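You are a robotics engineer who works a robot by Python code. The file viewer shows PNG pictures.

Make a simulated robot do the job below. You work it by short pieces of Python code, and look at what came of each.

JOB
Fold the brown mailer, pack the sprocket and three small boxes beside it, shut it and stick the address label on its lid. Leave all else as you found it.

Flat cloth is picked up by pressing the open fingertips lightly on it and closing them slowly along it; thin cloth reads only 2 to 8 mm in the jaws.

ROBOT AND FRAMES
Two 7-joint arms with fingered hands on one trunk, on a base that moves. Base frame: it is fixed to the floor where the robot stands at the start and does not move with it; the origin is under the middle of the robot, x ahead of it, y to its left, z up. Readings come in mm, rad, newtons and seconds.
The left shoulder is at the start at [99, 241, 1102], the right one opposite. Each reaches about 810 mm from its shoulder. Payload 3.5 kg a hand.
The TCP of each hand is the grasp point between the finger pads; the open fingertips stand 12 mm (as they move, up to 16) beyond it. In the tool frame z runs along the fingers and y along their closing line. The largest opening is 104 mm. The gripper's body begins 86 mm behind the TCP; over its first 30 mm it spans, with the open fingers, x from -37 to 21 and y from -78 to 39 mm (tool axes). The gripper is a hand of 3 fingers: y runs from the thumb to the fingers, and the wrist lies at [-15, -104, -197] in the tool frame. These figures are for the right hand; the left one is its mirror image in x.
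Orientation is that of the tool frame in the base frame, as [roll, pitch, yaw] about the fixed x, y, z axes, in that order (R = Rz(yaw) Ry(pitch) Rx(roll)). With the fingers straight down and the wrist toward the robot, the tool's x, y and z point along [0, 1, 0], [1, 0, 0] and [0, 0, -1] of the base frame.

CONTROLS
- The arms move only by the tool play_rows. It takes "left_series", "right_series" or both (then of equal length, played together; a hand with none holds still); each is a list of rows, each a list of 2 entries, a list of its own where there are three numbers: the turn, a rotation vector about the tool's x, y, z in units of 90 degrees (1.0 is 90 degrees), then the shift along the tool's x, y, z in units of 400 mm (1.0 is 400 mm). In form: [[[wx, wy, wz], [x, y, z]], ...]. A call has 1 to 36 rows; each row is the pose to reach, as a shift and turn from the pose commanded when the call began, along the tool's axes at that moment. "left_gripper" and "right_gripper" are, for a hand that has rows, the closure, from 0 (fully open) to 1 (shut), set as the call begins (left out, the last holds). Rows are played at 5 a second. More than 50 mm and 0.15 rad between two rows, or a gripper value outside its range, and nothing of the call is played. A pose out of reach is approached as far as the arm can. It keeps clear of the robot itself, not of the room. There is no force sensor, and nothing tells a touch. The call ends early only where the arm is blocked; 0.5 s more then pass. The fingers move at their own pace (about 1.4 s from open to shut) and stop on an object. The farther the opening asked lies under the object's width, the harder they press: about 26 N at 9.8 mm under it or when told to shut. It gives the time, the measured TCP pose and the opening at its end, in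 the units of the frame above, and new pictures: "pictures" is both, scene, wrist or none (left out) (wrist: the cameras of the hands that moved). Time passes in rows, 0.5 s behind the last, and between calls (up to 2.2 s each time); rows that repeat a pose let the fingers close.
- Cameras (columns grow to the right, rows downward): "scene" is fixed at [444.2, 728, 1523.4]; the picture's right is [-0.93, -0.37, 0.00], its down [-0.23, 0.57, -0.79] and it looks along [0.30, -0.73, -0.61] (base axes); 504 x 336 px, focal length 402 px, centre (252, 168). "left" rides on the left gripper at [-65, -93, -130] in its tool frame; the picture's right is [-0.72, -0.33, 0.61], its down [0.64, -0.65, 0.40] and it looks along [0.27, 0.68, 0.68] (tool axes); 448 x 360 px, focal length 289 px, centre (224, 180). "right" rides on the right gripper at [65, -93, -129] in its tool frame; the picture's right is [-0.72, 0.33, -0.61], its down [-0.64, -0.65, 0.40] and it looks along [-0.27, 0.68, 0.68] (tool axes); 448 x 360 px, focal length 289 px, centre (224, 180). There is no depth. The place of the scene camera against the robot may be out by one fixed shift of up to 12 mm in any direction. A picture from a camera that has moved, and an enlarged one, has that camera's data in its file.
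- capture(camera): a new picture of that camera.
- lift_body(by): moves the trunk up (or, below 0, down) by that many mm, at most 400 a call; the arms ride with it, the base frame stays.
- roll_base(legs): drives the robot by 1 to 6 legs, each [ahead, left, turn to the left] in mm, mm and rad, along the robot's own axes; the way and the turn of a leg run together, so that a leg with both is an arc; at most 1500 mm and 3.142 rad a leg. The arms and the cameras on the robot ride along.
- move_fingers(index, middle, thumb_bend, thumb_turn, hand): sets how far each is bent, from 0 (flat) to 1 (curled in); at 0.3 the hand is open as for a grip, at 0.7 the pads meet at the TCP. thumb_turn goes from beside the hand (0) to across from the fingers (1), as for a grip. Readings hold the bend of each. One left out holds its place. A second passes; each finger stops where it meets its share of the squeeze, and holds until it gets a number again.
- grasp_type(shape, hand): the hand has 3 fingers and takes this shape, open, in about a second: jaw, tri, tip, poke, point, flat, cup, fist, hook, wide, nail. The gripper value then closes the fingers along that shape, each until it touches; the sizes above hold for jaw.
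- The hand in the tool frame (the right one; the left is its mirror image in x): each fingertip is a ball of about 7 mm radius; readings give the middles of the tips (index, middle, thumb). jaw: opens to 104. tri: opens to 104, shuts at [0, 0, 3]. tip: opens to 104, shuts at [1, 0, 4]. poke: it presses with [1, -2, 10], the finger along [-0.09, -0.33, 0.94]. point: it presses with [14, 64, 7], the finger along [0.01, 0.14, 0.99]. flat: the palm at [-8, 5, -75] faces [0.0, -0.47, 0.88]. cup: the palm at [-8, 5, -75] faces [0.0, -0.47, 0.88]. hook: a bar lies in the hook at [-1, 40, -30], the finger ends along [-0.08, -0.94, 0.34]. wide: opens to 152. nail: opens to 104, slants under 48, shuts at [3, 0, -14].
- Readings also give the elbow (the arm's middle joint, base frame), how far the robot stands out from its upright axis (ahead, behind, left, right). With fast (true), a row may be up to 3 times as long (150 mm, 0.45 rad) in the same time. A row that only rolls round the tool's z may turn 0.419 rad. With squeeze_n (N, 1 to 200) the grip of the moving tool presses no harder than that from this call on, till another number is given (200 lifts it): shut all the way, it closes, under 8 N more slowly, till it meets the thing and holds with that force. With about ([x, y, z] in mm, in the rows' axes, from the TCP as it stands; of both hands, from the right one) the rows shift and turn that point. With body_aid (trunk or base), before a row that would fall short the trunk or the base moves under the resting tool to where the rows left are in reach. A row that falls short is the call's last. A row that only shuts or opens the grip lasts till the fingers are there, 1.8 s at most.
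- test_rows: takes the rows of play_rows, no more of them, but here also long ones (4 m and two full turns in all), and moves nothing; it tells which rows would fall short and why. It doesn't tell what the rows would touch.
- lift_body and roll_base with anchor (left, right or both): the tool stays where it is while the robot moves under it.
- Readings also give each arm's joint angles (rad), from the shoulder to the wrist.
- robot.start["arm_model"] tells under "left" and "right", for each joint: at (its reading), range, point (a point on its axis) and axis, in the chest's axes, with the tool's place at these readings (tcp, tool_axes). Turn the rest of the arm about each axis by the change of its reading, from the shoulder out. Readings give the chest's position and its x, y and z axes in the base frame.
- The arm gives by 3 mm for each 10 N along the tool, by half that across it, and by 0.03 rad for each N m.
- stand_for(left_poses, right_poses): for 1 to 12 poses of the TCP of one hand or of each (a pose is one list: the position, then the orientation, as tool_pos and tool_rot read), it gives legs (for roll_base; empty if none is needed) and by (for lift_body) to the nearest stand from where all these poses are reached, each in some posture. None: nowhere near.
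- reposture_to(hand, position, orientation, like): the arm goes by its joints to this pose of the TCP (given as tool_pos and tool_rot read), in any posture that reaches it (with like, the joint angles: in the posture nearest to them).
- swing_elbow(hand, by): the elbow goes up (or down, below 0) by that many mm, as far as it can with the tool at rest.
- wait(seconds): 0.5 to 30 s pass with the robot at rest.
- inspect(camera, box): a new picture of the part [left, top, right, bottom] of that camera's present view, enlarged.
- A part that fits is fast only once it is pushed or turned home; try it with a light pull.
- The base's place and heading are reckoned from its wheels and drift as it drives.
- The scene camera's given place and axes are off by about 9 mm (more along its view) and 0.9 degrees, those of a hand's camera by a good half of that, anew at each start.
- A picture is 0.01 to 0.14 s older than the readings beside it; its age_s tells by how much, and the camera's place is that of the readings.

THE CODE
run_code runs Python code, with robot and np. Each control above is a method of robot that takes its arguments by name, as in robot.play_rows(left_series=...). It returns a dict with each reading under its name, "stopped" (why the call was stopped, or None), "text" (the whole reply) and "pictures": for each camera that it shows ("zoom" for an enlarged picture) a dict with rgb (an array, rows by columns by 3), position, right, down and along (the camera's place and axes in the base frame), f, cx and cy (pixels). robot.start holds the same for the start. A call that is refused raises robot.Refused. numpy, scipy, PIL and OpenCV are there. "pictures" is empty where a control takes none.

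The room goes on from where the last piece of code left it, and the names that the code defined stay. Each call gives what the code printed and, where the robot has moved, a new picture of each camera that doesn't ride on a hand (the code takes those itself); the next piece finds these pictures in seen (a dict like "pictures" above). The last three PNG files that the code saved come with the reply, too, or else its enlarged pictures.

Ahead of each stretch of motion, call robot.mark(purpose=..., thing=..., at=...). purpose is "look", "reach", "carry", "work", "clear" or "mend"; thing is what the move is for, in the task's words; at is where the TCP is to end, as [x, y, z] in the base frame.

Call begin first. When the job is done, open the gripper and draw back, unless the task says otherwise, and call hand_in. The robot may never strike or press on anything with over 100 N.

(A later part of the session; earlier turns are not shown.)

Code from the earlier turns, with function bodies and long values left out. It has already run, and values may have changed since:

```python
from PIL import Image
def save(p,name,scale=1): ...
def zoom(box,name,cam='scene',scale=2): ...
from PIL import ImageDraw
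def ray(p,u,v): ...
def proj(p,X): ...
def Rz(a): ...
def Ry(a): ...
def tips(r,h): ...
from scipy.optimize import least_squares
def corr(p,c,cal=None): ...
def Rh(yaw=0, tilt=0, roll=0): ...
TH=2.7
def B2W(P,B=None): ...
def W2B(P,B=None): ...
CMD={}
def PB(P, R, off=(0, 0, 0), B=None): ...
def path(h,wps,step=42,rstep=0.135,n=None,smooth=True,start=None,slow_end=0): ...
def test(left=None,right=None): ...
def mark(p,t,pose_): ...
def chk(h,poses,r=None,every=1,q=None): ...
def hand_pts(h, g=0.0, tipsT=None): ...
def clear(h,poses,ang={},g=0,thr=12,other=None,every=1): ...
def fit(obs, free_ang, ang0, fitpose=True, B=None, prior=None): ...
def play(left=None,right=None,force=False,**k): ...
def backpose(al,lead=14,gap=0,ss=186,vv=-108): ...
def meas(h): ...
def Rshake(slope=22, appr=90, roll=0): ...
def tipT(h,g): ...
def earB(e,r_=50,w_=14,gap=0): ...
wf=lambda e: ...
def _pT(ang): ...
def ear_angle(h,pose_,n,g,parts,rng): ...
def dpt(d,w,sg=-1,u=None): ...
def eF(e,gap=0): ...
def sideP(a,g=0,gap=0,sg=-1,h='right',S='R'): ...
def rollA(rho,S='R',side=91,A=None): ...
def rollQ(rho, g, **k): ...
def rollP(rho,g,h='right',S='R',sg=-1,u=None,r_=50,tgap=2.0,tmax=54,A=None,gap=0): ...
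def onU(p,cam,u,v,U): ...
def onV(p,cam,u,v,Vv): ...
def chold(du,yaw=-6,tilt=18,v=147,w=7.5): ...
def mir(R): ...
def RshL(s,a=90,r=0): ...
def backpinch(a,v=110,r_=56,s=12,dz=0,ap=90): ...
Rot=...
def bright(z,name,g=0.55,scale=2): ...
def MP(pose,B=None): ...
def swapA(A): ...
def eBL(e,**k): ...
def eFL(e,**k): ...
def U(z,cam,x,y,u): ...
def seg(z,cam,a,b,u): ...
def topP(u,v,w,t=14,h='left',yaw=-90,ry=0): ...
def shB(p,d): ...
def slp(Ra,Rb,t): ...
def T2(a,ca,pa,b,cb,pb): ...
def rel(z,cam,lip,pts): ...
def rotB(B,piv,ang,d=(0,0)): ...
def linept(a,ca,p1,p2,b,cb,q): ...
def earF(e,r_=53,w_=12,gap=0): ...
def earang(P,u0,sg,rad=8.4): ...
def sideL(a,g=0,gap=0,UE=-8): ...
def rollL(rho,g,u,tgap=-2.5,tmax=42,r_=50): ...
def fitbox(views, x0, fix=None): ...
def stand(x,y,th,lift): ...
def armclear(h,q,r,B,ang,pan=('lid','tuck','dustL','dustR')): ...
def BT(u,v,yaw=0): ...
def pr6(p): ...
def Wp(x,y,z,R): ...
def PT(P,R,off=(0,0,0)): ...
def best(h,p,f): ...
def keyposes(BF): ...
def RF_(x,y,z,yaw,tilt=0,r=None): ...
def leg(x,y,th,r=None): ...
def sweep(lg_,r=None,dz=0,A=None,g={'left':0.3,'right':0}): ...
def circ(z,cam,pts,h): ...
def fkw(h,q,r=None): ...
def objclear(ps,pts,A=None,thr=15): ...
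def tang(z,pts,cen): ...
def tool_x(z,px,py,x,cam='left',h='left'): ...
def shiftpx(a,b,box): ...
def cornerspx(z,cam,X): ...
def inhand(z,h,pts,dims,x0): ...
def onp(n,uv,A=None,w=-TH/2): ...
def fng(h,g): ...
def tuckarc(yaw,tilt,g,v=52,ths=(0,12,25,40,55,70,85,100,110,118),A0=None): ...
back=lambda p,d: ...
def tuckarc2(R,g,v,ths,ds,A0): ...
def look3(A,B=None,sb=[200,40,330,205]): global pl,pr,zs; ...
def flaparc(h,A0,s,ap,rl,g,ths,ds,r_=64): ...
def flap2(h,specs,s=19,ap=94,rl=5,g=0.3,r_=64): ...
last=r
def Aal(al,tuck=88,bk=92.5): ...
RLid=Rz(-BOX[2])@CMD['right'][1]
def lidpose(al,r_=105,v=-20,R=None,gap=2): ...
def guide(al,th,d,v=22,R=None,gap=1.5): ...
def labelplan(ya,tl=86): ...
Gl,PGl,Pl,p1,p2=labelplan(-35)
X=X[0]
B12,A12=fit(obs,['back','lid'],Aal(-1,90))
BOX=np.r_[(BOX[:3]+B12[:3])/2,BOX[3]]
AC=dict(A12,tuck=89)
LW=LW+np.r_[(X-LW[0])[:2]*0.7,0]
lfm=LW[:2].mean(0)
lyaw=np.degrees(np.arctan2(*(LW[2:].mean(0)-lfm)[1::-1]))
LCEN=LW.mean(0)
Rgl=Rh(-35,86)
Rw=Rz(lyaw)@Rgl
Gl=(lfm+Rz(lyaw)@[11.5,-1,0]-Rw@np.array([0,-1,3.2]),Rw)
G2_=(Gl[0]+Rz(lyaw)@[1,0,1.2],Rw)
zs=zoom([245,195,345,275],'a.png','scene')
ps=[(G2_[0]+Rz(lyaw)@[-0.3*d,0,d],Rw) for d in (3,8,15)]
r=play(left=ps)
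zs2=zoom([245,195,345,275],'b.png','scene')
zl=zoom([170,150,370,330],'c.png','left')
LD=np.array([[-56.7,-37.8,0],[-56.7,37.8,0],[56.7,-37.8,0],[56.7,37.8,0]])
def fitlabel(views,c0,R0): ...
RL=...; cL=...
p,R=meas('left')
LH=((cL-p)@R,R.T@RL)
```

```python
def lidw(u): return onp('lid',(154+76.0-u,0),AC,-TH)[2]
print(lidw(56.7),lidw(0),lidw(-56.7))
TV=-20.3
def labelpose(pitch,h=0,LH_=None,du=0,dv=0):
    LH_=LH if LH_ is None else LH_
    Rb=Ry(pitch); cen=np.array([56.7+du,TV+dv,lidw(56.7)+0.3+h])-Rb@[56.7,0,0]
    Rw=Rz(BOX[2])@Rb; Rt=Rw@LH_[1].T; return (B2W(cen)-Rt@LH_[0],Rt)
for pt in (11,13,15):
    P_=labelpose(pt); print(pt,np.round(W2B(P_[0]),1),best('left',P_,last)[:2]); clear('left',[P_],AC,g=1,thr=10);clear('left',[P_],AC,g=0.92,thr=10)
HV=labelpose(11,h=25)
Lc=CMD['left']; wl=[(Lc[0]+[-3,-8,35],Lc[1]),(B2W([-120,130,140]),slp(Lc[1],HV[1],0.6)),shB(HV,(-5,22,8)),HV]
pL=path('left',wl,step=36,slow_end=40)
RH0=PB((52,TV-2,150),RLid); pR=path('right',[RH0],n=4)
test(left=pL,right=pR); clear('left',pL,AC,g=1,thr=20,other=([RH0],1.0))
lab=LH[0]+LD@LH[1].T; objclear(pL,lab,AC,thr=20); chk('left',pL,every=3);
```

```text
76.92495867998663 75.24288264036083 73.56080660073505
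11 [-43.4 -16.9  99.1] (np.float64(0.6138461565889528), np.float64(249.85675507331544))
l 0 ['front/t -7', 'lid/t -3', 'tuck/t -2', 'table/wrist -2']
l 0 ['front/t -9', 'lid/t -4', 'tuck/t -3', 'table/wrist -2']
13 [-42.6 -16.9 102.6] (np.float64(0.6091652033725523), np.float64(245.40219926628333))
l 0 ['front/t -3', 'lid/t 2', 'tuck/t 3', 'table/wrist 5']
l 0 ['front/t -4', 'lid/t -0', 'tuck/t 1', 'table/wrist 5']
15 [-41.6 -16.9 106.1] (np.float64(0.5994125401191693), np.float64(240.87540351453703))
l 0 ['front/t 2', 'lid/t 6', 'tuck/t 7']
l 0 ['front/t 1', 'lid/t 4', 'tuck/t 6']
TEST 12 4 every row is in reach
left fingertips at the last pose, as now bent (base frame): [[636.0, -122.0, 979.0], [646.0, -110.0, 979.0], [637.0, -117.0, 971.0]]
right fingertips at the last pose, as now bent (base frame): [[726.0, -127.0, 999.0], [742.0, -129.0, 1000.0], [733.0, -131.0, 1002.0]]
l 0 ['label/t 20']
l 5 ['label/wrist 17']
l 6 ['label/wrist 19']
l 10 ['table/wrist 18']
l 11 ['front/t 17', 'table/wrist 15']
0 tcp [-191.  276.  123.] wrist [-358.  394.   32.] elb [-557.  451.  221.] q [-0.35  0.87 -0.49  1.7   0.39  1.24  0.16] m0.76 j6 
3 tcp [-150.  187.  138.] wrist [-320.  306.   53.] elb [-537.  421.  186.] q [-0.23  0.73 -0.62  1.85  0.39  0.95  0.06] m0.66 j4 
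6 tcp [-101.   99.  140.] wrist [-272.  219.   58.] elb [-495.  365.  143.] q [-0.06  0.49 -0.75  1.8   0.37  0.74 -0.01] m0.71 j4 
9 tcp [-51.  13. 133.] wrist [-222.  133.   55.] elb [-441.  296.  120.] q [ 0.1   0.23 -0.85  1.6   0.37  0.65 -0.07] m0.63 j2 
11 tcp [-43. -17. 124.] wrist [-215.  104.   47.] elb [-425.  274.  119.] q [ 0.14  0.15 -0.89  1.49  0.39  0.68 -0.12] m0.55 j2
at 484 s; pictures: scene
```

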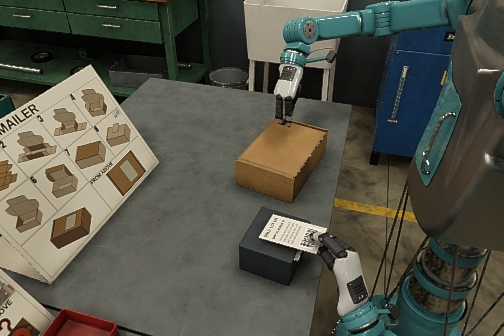

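```python
P_=labelpose(18); clear('left',[P_,shB(P_,(-15,0,0)),shB(P_,(-30,0,0))],AC,g=0.92,thr=25)
HV=labelpose(18,h=22)
wl=[(Lc[0]+[-3,-6,45],slp(Lc[1],HV[1],0.2)),(B2W([-128,135,160]),slp(Lc[1],HV[1],0.75)),shB(HV,(-6,25,10)),HV]
pL=path('left',wl,step=36,slow_end=40)
test(left=pL,right=pR); clear('left',pL,AC,g=1,thr=25,other=([RH0],1.0)); objclear(pL,lab,AC,thr=20)
P2,r2,_=hand_pts('right',1.0); P2=RH0[0]+P2@RH0[1].T
gr=np.array([[u,v,0] for u in np.linspace(-57,57,8) for v in np.linspace(-38,38,6)]); labg=LH[0]+gr@LH[1].T
print(min((np.linalg.norm((p+labg@R.T)[:,None]-P2[None],axis=-1)-r2).min() for p,R in pL))
```

```text
l 0 ['front/t 8', 'lid/t 11', 'tuck/t 12', 'table/wrist 24']
l 1 ['front/t 9', 'lid/t 13', 'tuck/t 14']
l 2 ['front/t 12', 'lid/t 17', 'tuck/t 18']
TEST 12 4 every row is in reach
left fingertips at the last pose, as now bent (base frame): [[639.0, -123.0, 988.0], [650.0, -110.0, 987.0], [640.0, -117.0, 980.0]]
right fingertips at the last pose, as now bent (base frame): [[726.0, -127.0, 999.0], [742.0, -129.0, 1000.0], [733.0, -131.0, 1002.0]]
l 0 ['label/t 22']
26.3138545090396
at 484 s; pictures: scene
```

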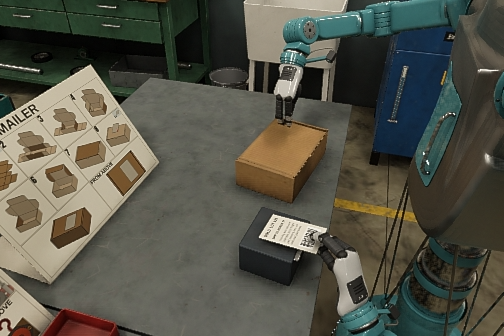

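```python
mark('carry','address label',labelpose(17.5))
r=play(left=pL,right=pR); print(r['left_fingertips'])
def ovlabel(z,cam,cl,Rl_,name,g=0.75):
    im=Image.fromarray(((z['rgb']/255.)**g*255).astype('uint8')); im=im.resize((im.width*2,im.height*2),Image.LANCZOS); d=ImageDraw.Draw(im); c=corr(z,cam)
    for P,col in ((cl+LD[[0,1,3,2,0]]@Rl_.T,(255,0,0)),(B2W(np.array([[u,TV+v,lidw(u)] for u,v,_ in LD[[0,1,3,2,0]]])),(0,255,255))):
        d.line([tuple(2*proj(c,X)) for X in P],fill=col)
    im.save(name)
p,R=meas('left'); cL=p+R@LH[0]; RL=R@LH[1]
zs=zoom([232,100,340,205],'a.png','scene'); ovlabel(zs,'scene',cL,RL,'a.png')
pl=zoom([150,130,448,360],'b.png','left'); ovlabel(pl,'left',cL,RL,'b.png')
pr=robot.capture(camera='right')['pictures']['right']; ovlabel(pr,'right',cL,RL,'c.png')
```

```text
left n 12 tcpB [-39.62 -16.02 134.4 ] errB [0.36 0.86 1.23] rot err 0.008 open 0.0 tipsB [[-38.6, -23.0, 137.8], [-30.7, -11.2, 133.8], [-39.8, -18.5, 127.8]] q [0.061, 0.127, -0.801, 1.628, 0.36, 0.466, -0.075]
right n 4 tcpB [ 51.59 -21.24 148.8 ] errB [-0.41  1.06 -1.2 ] rot err 0.004 open 0.0 tipsB [[45.3, -18.8, 144.6], [61.0, -20.5, 144.8], [52.5, -22.6, 148.0]] q [1.199, 0.641, -1.136, 1.503, 1.663, -1.161, -0.705]
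[[-5.9, 3.2, 4.0], [8.9, 2.4, 4.4], [-0.7, -6.4, 2.8]]
at 487 s; pictures: scene, a.png, b.png, c.png
```

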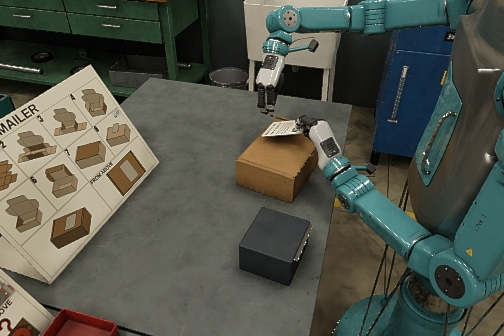

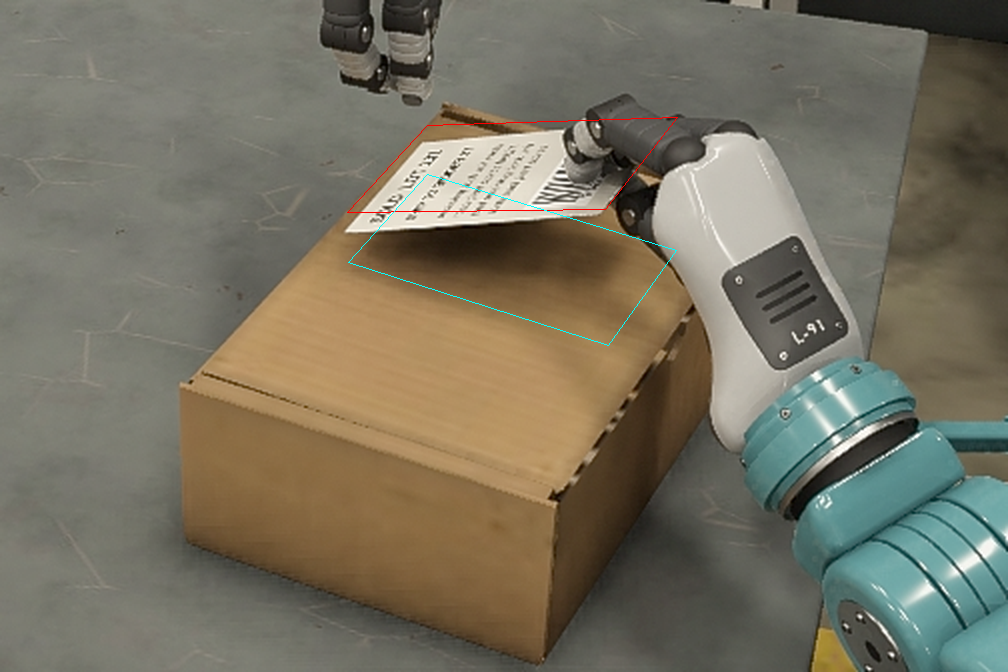

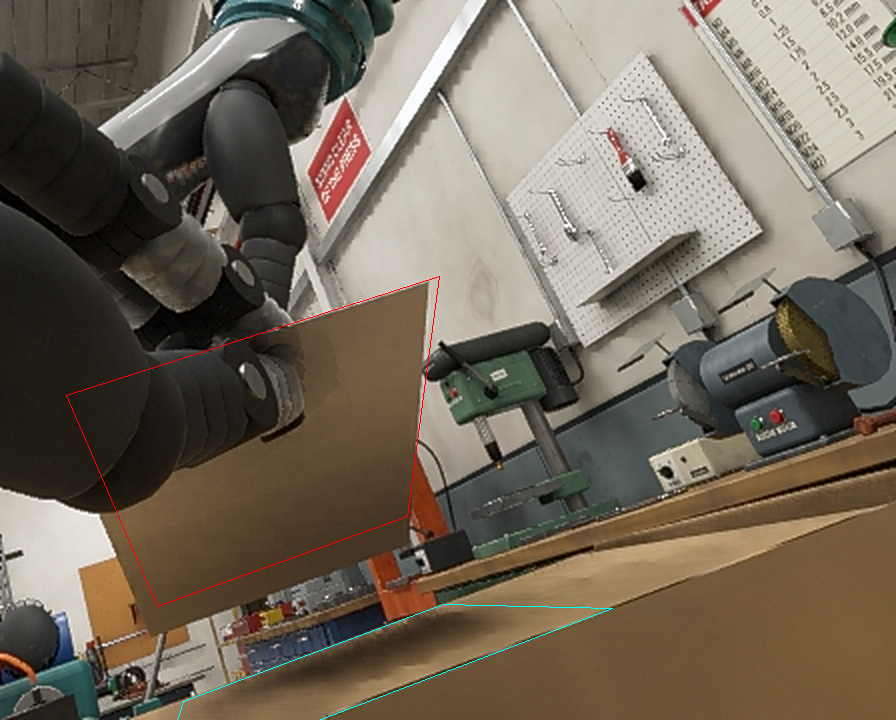

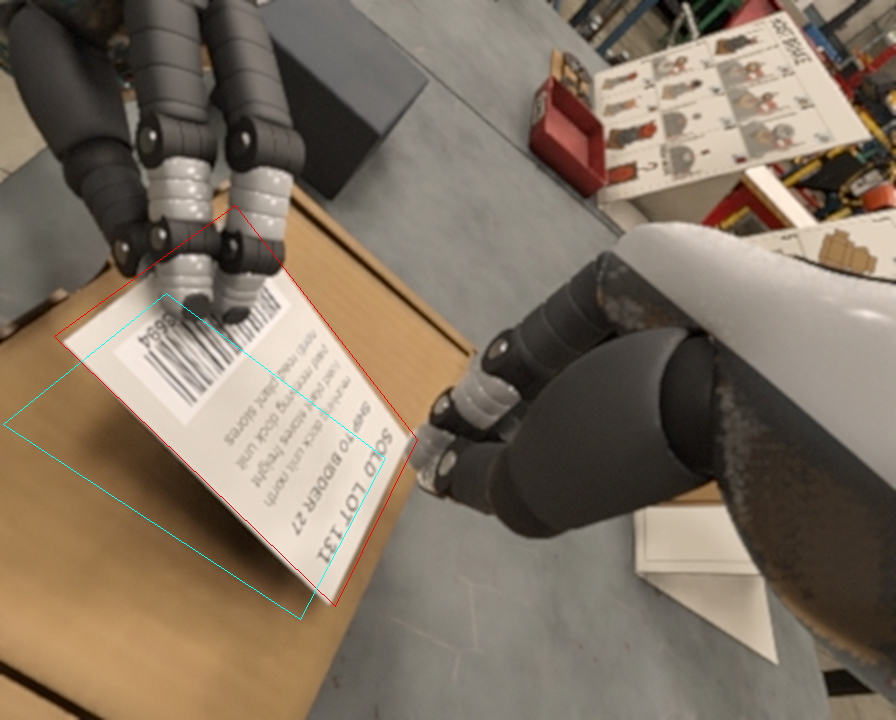

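```python
cL,RL=fitlabel([(zs,'scene',[(345,233,3),(421,141,2),(597,215,(1,3)),(560,130,(0,2))]),(pl,'left',[(428,283,0),(406,546,2),(148,637,3)]),(pr,'right',[(62,341,0),(331,603,2),(412,440,3)])],cL,RL)
print(W2B(cL),Rot.from_matrix(Rz(-BOX[2])@RL).as_euler('ZYX',degrees=True)); print(W2B(cL+LD@RL.T))
obs=[(zs,'scene',186,541,'base',(77.5,121,-2.7)),(zs,'scene',541,664,'base',(-77.5,121,-2.7)),(zs,'scene',180,385,'sideL',(77.5,197,-2.7)),(zs,'scene',555,505,'sideL',(-77.5,197,-2.7)),(zs,'scene',444,102,'sideR',(77.5,-197,-2.7)),
(zs,'scene',202,372,'lid',(154,106,-2.7)),(zs,'scene',436,114,'lid',(154,-106,-2.7))]
B13,_=fit(obs,[],AC); print(B13-BOX)
p,R=meas('left'); LH2=((cL-p)@R,R.T@RL)
```

```text
res [-0.1 -0.5  0.6  0.4 -0.4 -0.2  0.3  1.  -0.3 -0.5  1.  -0.   1.2  0.   0.5 -0.4 -0.9 -0.7]
[  4.22 -16.99 114.43] [ 0.64 20.69 -0.56]
[[-48.27 -55.38 134.8 ]
 [-49.38  20.21 134.11]
 [ 57.81 -54.19  94.74]
 [ 56.7   21.4   94.06]]
B [ 681.08 -100.82   -5.91  852.8 ] in table frame [24.49 81.12  0.  ] -11.379502653808968 {} res [-1.07  1.43  0.21  1.88 -0.03 -0.19  0.64  0.25  0.57 -1.48 -0.05 -3.03 -0.44 -0.66]
[-0.87  0.99 -0.05  0.  ]
at 487 s; pictures: none, as the robot has not moved
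```

```python
LH=LH2
PL=labelpose(18.5,h=0.2,du=-0.8,dv=0.7); print(W2B(PL[0])); clear('left',[PL,shB(PL,(-15,0,1)),shB(PL,(-30,0,2))],AC,g=0.9,thr=15)
PLc=(PL[0]-(meas('left')[0]-CMD['left'][0])*0.5,PL[1])
RH1=PB((50,TV-2,lidw(45)+4+13.5+7),RLid)
pL=path('left',[shB(PLc,(0,0,5)),PLc],step=8); pR=path('right',[RH1],n=len(pL),step=20)
clear('left',pL,AC,g=1,thr=12,other=(pR,1.0)); print(len(pL),len(pR))
mark('carry','address label',PL)
r=play(left=pL,right=pR); print(r['left_fingertips'])
p,R=meas('left'); cL=p+R@LH[0]; RL=R@LH[1]
zs=zoom([232,100,340,205],'a.png','scene'); ovlabel(zs,'scene',cL,RL,'a.png')
pl=zoom([150,130,448,360],'b.png','left'); ovlabel(pl,'left',cL,RL,'b.png')
pr=robot.capture(camera='right')['pictures']['right']; ovlabel(pr,'right',cL,RL,'c.png')
```

```text
[-42.42 -18.17 113.71]
l 0 ['front/t 8', 'lid/t 12', 'tuck/t 13']
l 1 ['front/t 11', 'lid/t 15']
l 2 ['front/t 9']
3 3
left n 3 tcpB [-43.53 -18.13 112.4 ] errB [-0.93  0.47 -0.7 ] rot err 0.006 open 0.0 tipsB [[-42.8, -25.1, 115.8], [-34.4, -13.5, 112.2], [-43.5, -20.6, 105.8]] q [0.103, 0.14, -0.846, 1.513, 0.335, 0.592, -0.038]
right n 3 tcpB [ 48.75 -22.04 100.6 ] errB [-1.25  0.26 -0.48] rot err 0.005 open 0.0 tipsB [[42.4, -19.6, 96.5], [58.2, -21.3, 96.6], [49.6, -23.4, 99.8]] q [1.131, 0.623, -1.18, 1.45, 1.648, -1.08, -0.78]
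[[-5.9, 3.2, 4.0], [8.9, 2.4, 4.4], [-0.7, -6.4, 2.8]]
at 488 s; pictures: scene, a.png, b.png, c.png
```

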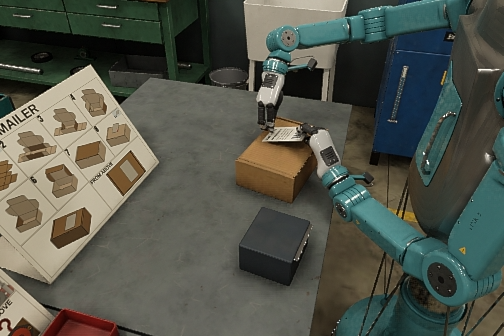

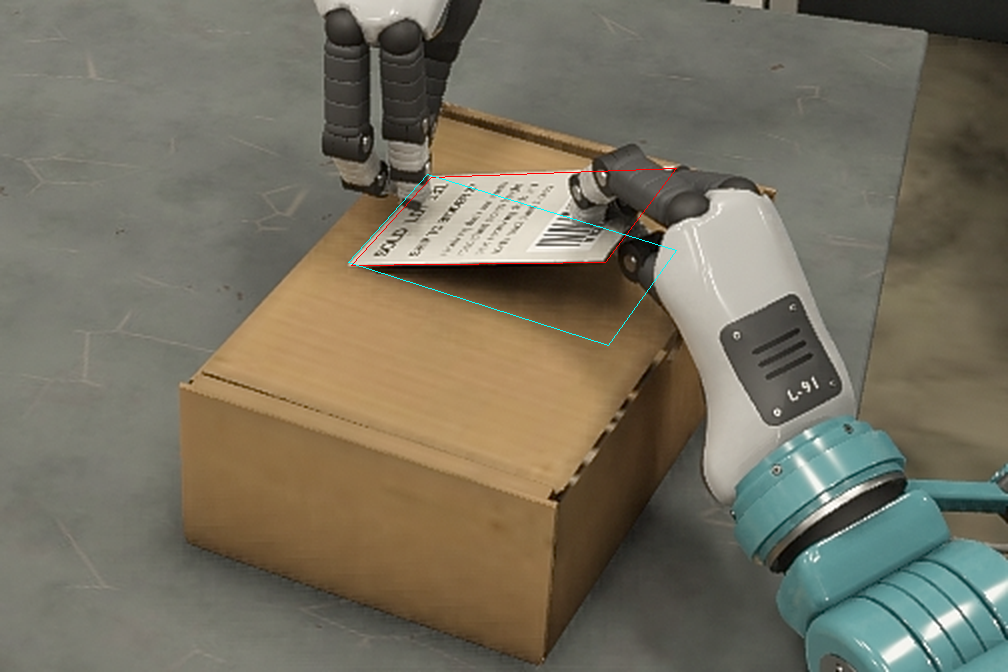

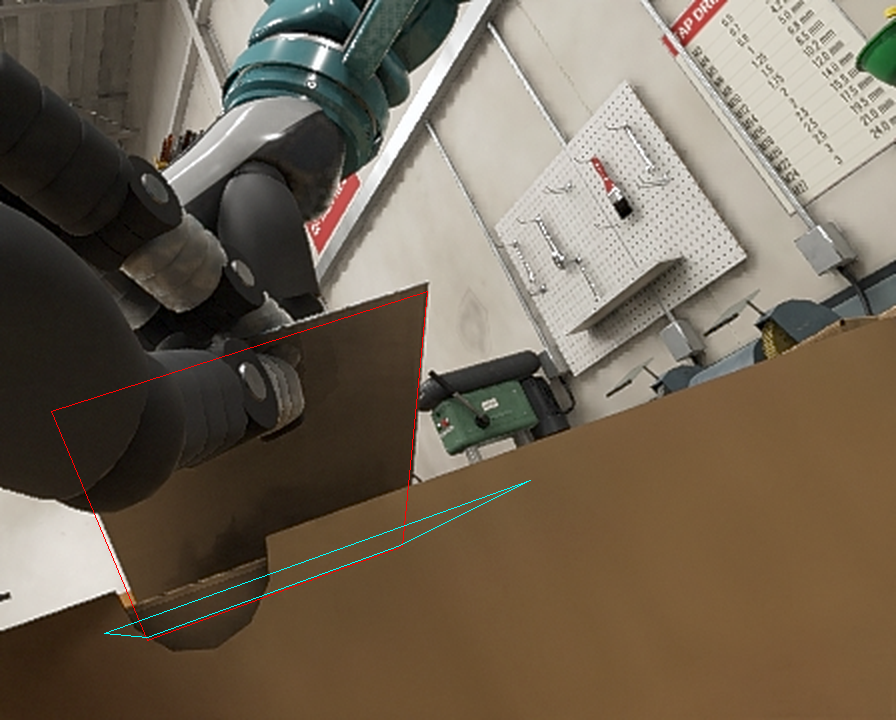

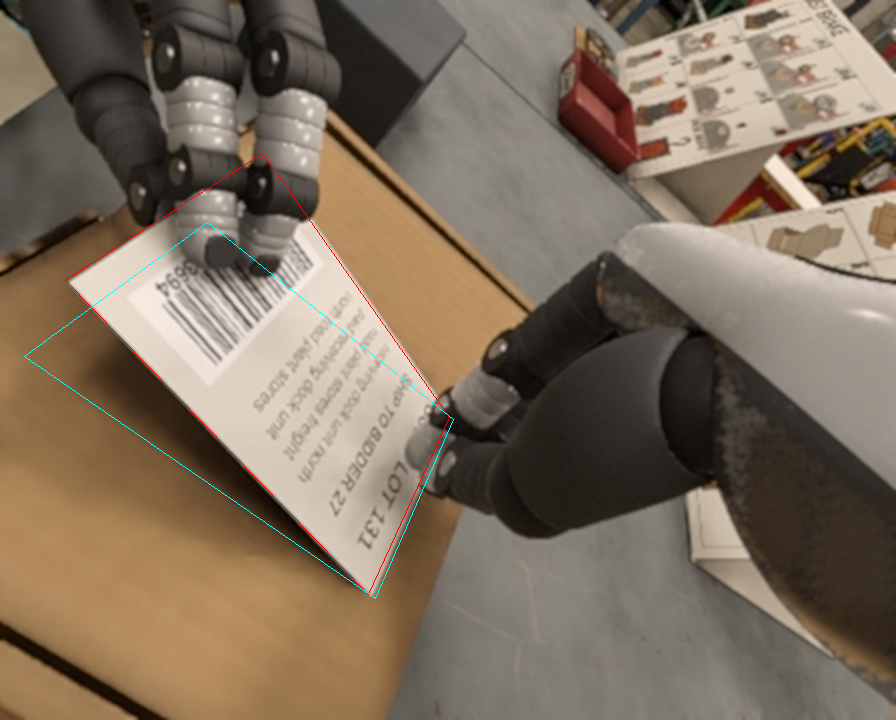

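```python
Rc=CMD['right']
mark('work','address label',shB(Rc,(0,0,-11)))
r=play(right=[shB(Rc,(0,0,-4)),shB(Rc,(0,0,-6.3))])
zs=zoom([255,110,325,160],'a.png','scene'); bright(zs,'a.png',0.8)
pr=zoom([130,170,280,320],'c.png','right'); bright(pr,'c.png',0.8)
```

```text
right n 2 tcpB [ 49.31 -21.58  94.  ] errB [-0.69  0.72 -0.78] rot err 0.004 open 0.0 tipsB [[43.0, -19.2, 89.8], [58.8, -20.8, 90.0], [50.2, -22.9, 93.2]] q [1.121, 0.621, -1.178, 1.44, 1.646, -1.073, -0.794]
at 489 s; pictures: scene, a.png, c.png
```

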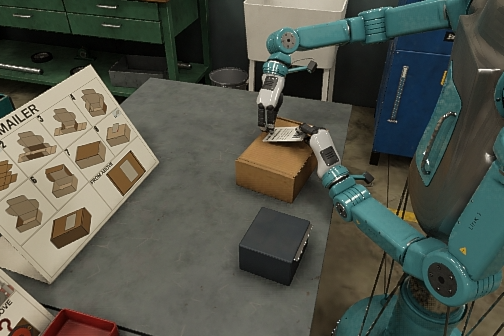

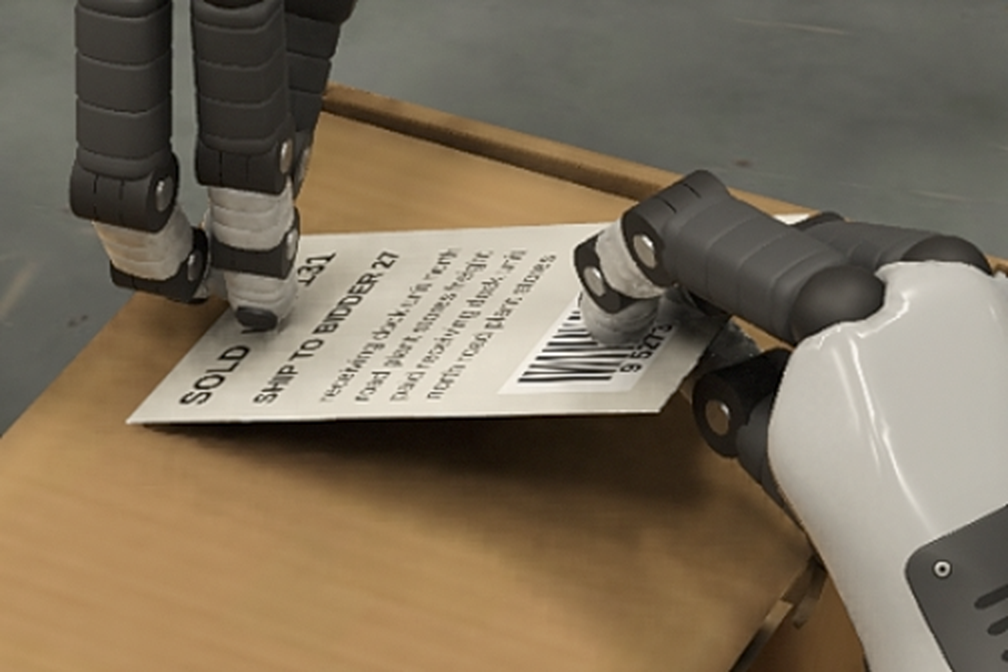

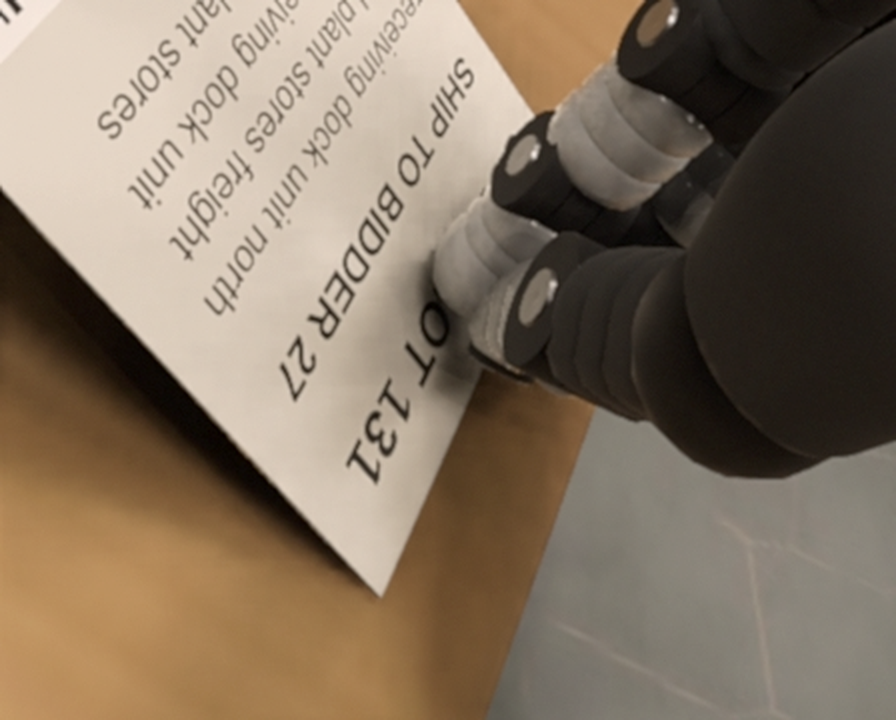

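```python
import inspect as _i
zs=zoom([232,100,340,205],'a.png','scene')
pl=robot.capture(camera='left')['pictures']['left']; save(pl,'b.png',2)
pr=robot.capture(camera='right')['pictures']['right']; save(pr,'c.png',2)
print(W2B(tips(last,'right')), W2B(tips(last,'left')), W2B(meas('right')[0]), W2B(CMD['right'][0]))
```

```text
[[ 43.   -19.18  89.85]
 [ 58.75 -20.81  89.97]
 [ 50.21 -22.92  93.2 ]] [[-43.01 -25.17 115.77]
 [-33.   -11.85 112.89]
 [-44.83 -20.42 106.76]] [ 49.31 -21.58  94.  ] [ 50.   -22.3   94.78]
at 489 s; pictures: a.png, b.png, c.png
```

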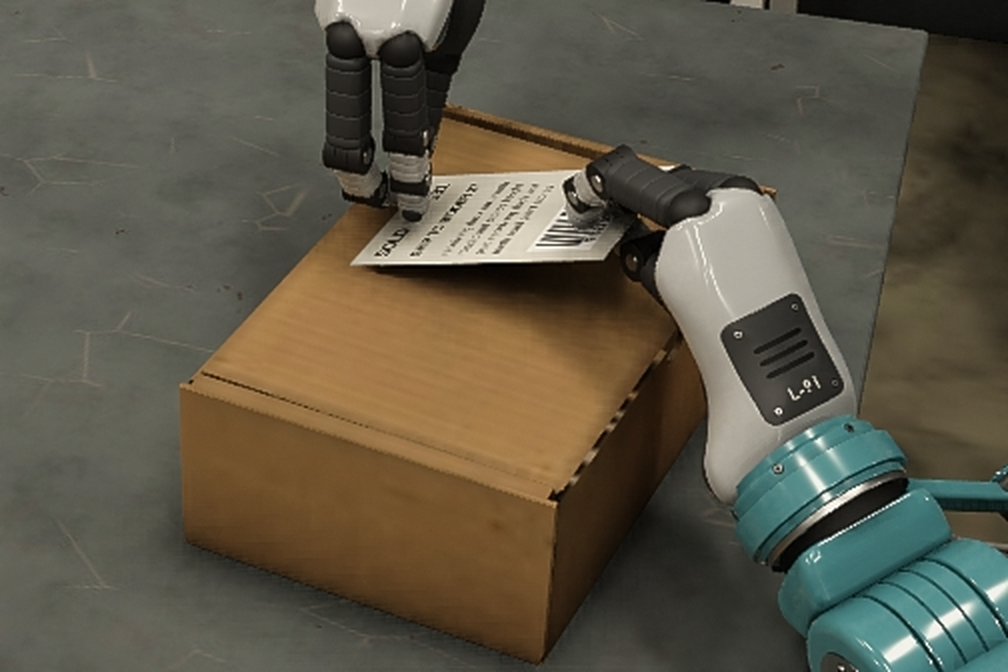

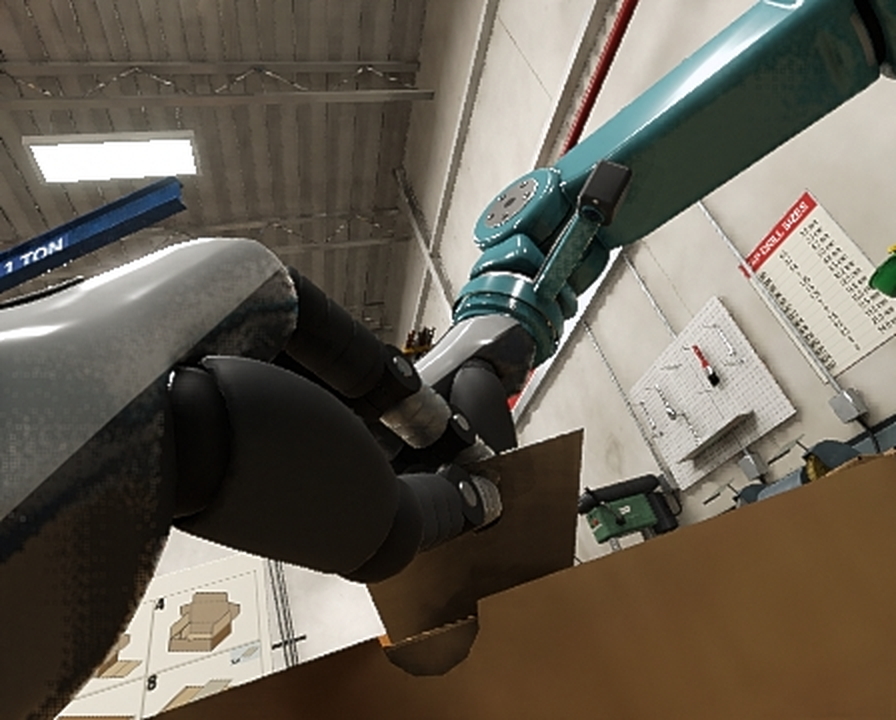

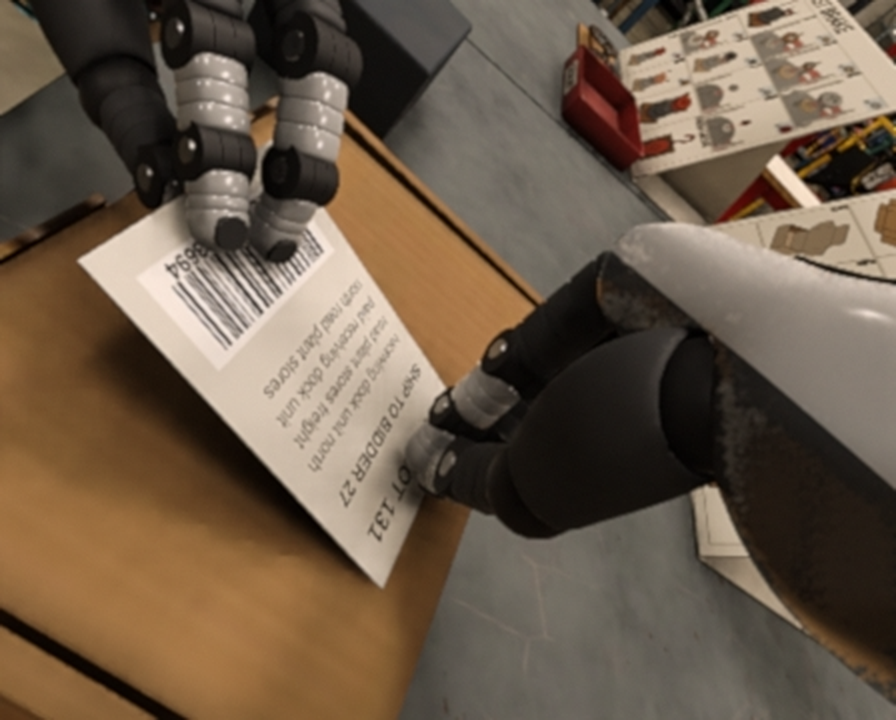

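```python
R0=CMD['right']; L0=CMD['left']
Lr=[L0,L0,shB(L0,[-6,0,-1]),shB(L0,[-14,0,-3]),shB(L0,[-24,0,-3]),shB(L0,[-40,0,0])]
Rr=[shB(R0,[0,0,-2.0]),shB(R0,[0,0,-2.5]),shB(R0,[0,0,-2.8]),shB(R0,[0,0,-3.3]),shB(R0,[0,0,-5.0]),shB(R0,[0,0,-6.3])]
print(clear('left',Lr,AC,0.87))
print(test(Lr,Rr))
```

```text
l 0 ['front/t 7', 'lid/t 11']
l 1 ['front/t 7', 'lid/t 11']
l 2 ['front/t 7', 'lid/t 10', 'tuck/t 12']
l 3 ['front/t 6', 'lid/t 9', 'tuck/t 11']
l 4 ['front/t 8']
None
TEST 6 6 every row is in reach
left fingertips at the last pose, as now bent (base frame): [[597.0, -119.0, 969.0], [609.0, -106.0, 965.0], [597.0, -114.0, 960.0]]
right fingertips at the last pose, as now bent (base frame): [[724.0, -127.0, 938.0], [740.0, -129.0, 938.0], [731.0, -131.0, 940.0]]
{'stopped': None, 'text': 'every row is in reach\nleft fingertips at the last pose, as now bent (base frame): [[597.0, -119.0, 969.0], [609.0, -106.0, 965.0], [597.0, -114.0, 960.0]]\nright fingertips at the last pose, as now bent (base frame): [[724.0, -127.0, 938.0], [740.0, -129.0, 938.0], [731.0, -131.0, 940.0]]', 'every row is in reach': '', 'left fingertips at the last pose, as now bent (base frame)': [[597.0, -119.0, 969.0], [609.0, -106.0, 965.0], [597.0, -114.0, 960.0]], 'right fingertips at the last pose, as now bent (base frame)': [[724.0, -127.0, 938.0], [740.0, -129.0, 938.0], [731.0, -131.0, 940.0]], 'pictures': {}}
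at 489 s; pictures: scene
```

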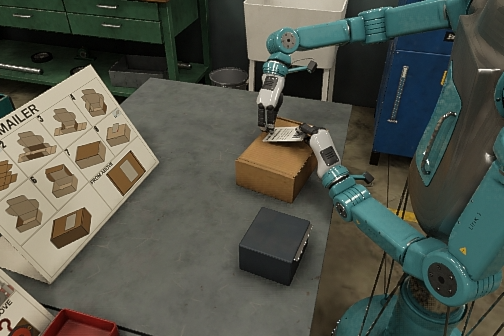

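```python
mark('work','address label',Rr[-1])
r=play(Lr,Rr,lg=0.87)
zs=zoom([232,100,340,205],'a.png','scene')
pr=robot.capture(camera='right')['pictures']['right']; save(pr,'c.png',2)
```

```text
left n 6 tcpB [-84.2  -17.48 113.8 ] errB [-1.61  1.12  0.7 ] rot err 0.003 open 13.8 tipsB [[-79.9, -23.0, 126.8], [-71.4, -10.5, 123.7], [-86.3, -19.5, 97.5]] q [-0.012, 0.183, -0.852, 1.625, 0.316, 0.595, -0.082]
right n 6 tcpB [ 50.01 -21.51  89.4 ] errB [0.01 0.79 0.92] rot err 0.004 open 0.0 tipsB [[43.7, -19.1, 85.2], [59.5, -20.7, 85.4], [50.9, -22.9, 88.6]] q [1.112, 0.618, -1.18, 1.428, 1.644, -1.066, -0.806]
at 490 s; pictures: scene, a.png, c.png
```

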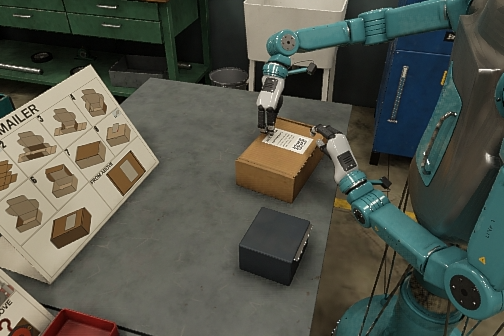

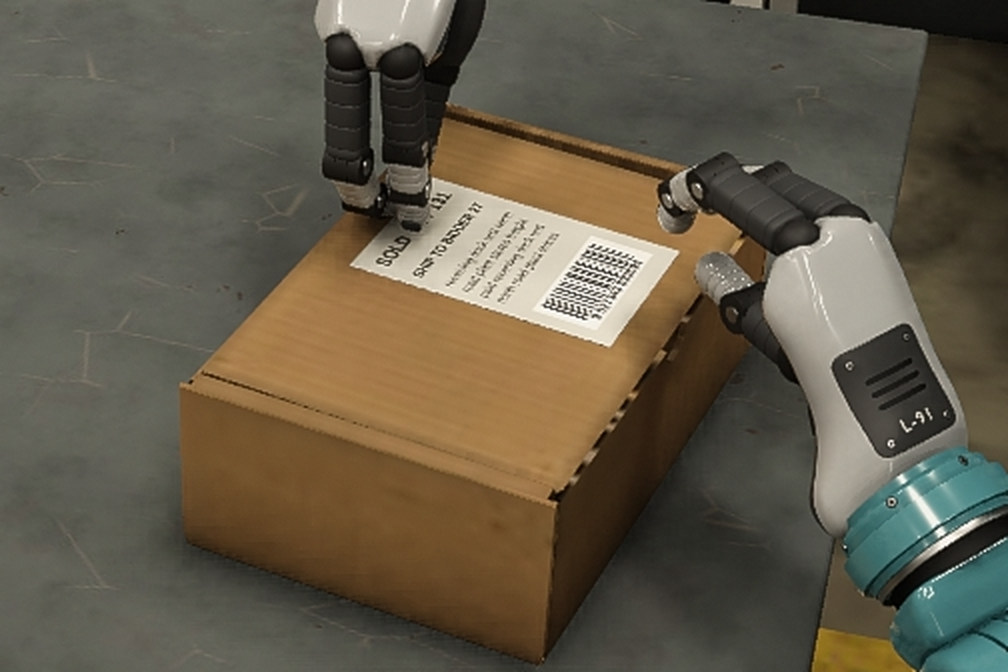

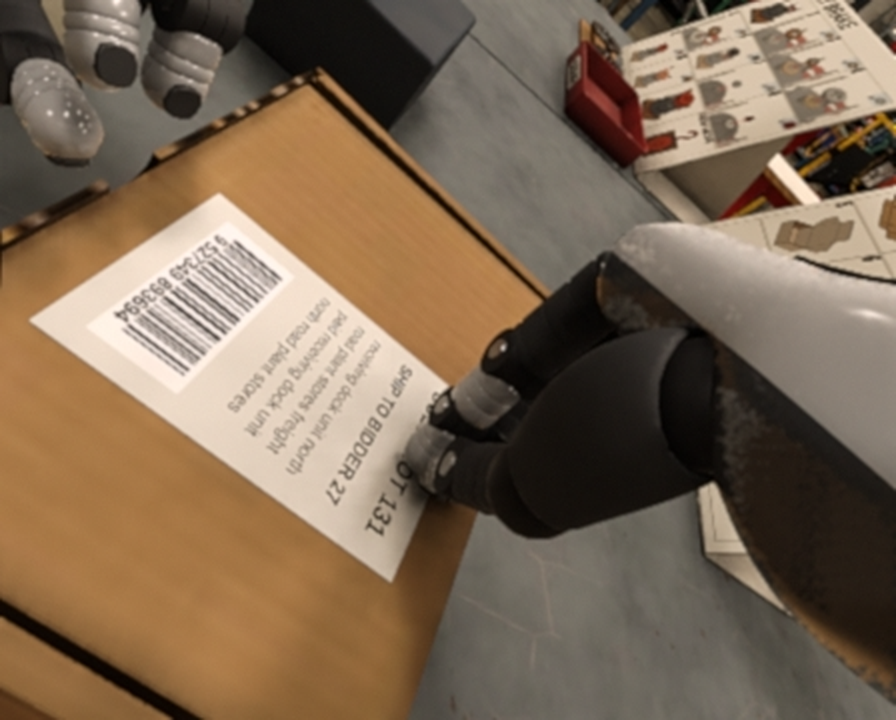

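```python
print(LD, TV)
cT=B2W([0,TV,lidw(0)]); 
ovlabel(zs,'scene',cT,Rz(BOX[2]),'a.png'); ovlabel(pr,'right',cT,Rz(BOX[2]),'b.png')
z2=zoom([60,110,170,260],'c.png','scene')
```

```text
[[-56.7 -37.8   0. ]
 [-56.7  37.8   0. ]
 [ 56.7 -37.8   0. ]
 [ 56.7  37.8   0. ]] -20.3
at 490 s; pictures: a.png, b.png, c.png
```

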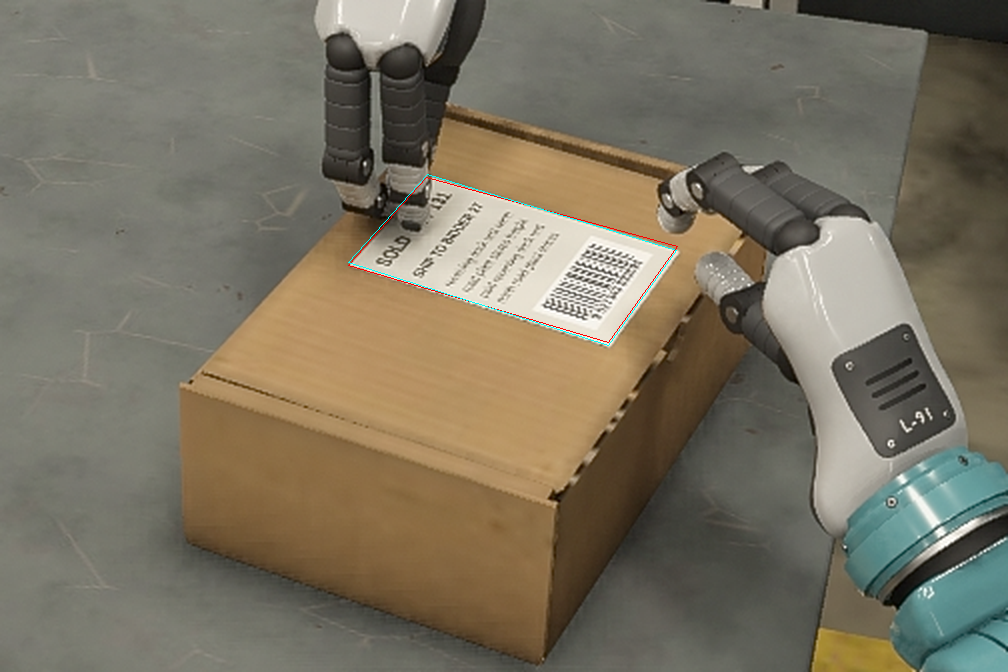

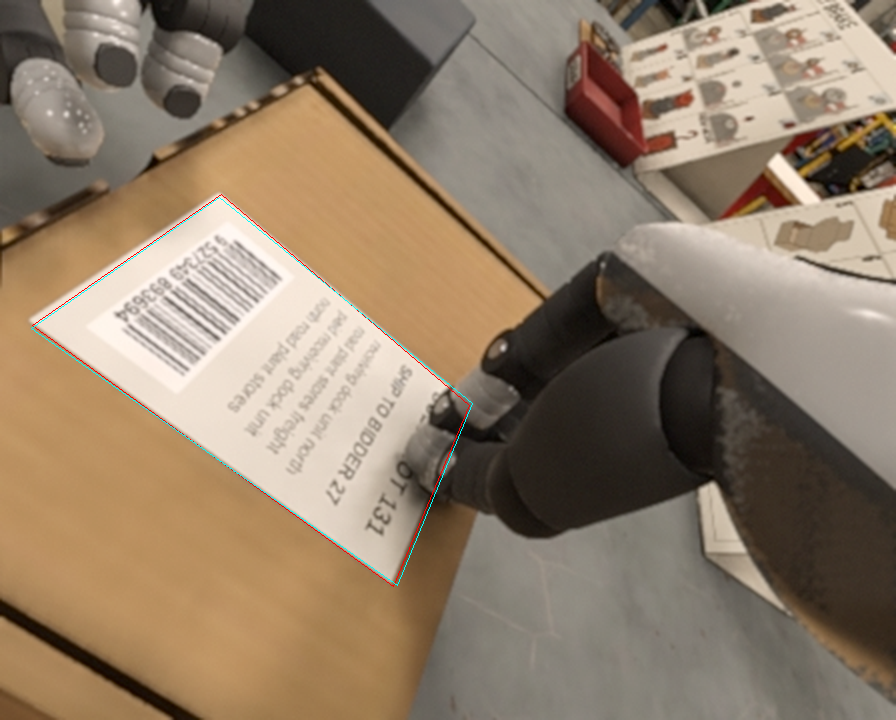

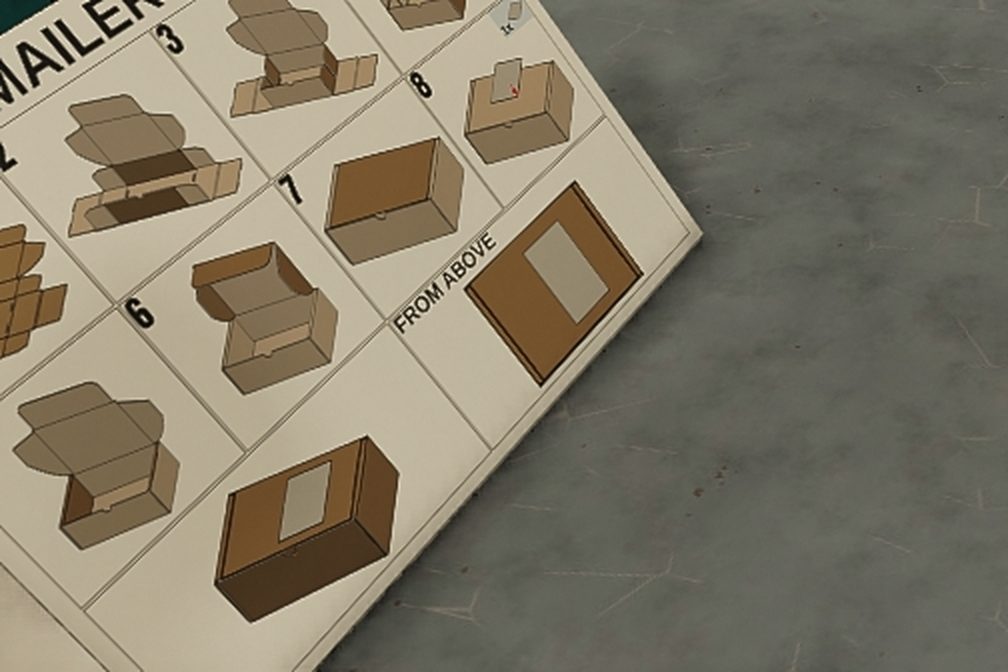

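```python
Rw=CMD['right'][1]
def RP(u,v,dz): # dz above first touch
    return (B2W([u,v-0.8,lidw(u)+13.5+0.3+dz]),Rw)
print(W2B(CMD['right'][0]), W2B(RP(50,-21.5,0)[0]))
L1=CMD['left']
Lend=shB(L1,[-8,110,120])
Lp=path('left',[shB(L1,[-5,25,45]),Lend],step=35)
print(len(Lp))
for k,p in enumerate(Lp):
    g=max(0,0.87-(k+1)*0.2/1.4)
    clear('left',[p],AC,g,thr=25)
    w=p[0]+p[1]@np.array([15,-104,-197.]); print(k,g,w,np.hypot(w[0]-225,w[1]+54))
test(Lp,None)
```

```text
[ 50.   -22.3   88.48] [ 50.   -22.3   90.53]
5
0 0.7271428571428571 [434.56  44.2  932.68] 231.43088302058905
1 0.5842857142857143 [434.24  63.63 959.58] 240.03646239449432
2 0.44142857142857134 [435.02  86.31 983.82] 252.5801768330513
3 0.2985714285714285 [ 436.84  111.66 1005.17] 268.92886666786876
4 0.1557142857142857 [ 439.85  139.42 1023.15] 289.0869050210758
TEST 5 0 every row is in reach
left fingertips at the last pose, as now bent (base frame): [[604.0, -8.0, 1099.0], [614.0, 4.0, 1096.0], [599.0, -4.0, 1070.0]]
at 490 s; pictures: scene
```

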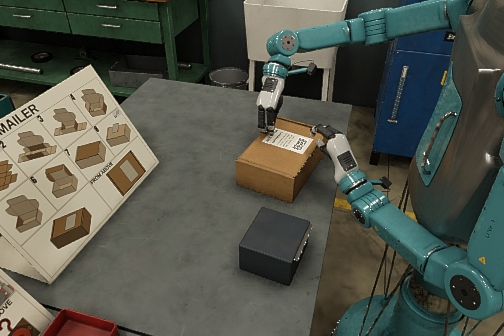

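```python
Rr=[RP(50,-21.5,-3.3),RP(50,-21.5,-3.3),RP(50,-21.5,-3.3),RP(46,-21,5),RP(22,-21,9),RP(-1.5,-21.5,4),RP(-1.5,-21.5,-1),RP(-1.5,-21.5,-3.5),RP(-1.5,-21.5,-3.5)]
Lp=path('left',[shB(L1,[-5,25,45]),Lend],step=35,n=7); Lp=Lp+[Lp[-1]]*(len(Rr)-len(Lp))
mark('work','address label',Rr[-1])
r=play(Lp,Rr,lg=0)
zs=zoom([232,100,340,205],'a.png','scene'); ovlabel(zs,'scene',cT,Rz(BOX[2]),'a.png')
pr=robot.capture(camera='right')['pictures']['right']; ovlabel(pr,'right',cT,Rz(BOX[2]),'b.png')
```

```text
left n 9 tcpB [-91.67  88.61 233.4 ] errB [-1.07 -2.79  0.3 ] rot err 0.006 open 94.8 tipsB [[-76.6, 84.0, 288.6], [-67.2, 97.3, 287.1], [-107.5, 86.5, 175.0]] q [-0.106, 0.463, -0.59, 2.201, 0.459, 0.236, 0.003]
right n 9 tcpB [ -0.18 -22.23  87.2 ] errB [1.32 0.07 1.7 ] rot err 0.004 open 0.0 tipsB [[-6.5, -19.8, 83.0], [9.7, -22.1, 85.2], [0.7, -23.6, 86.4]] q [1.049, 0.716, -1.197, 1.688, 1.548, -1.005, -0.635]
at 494 s; pictures: scene, a.png, b.png
```

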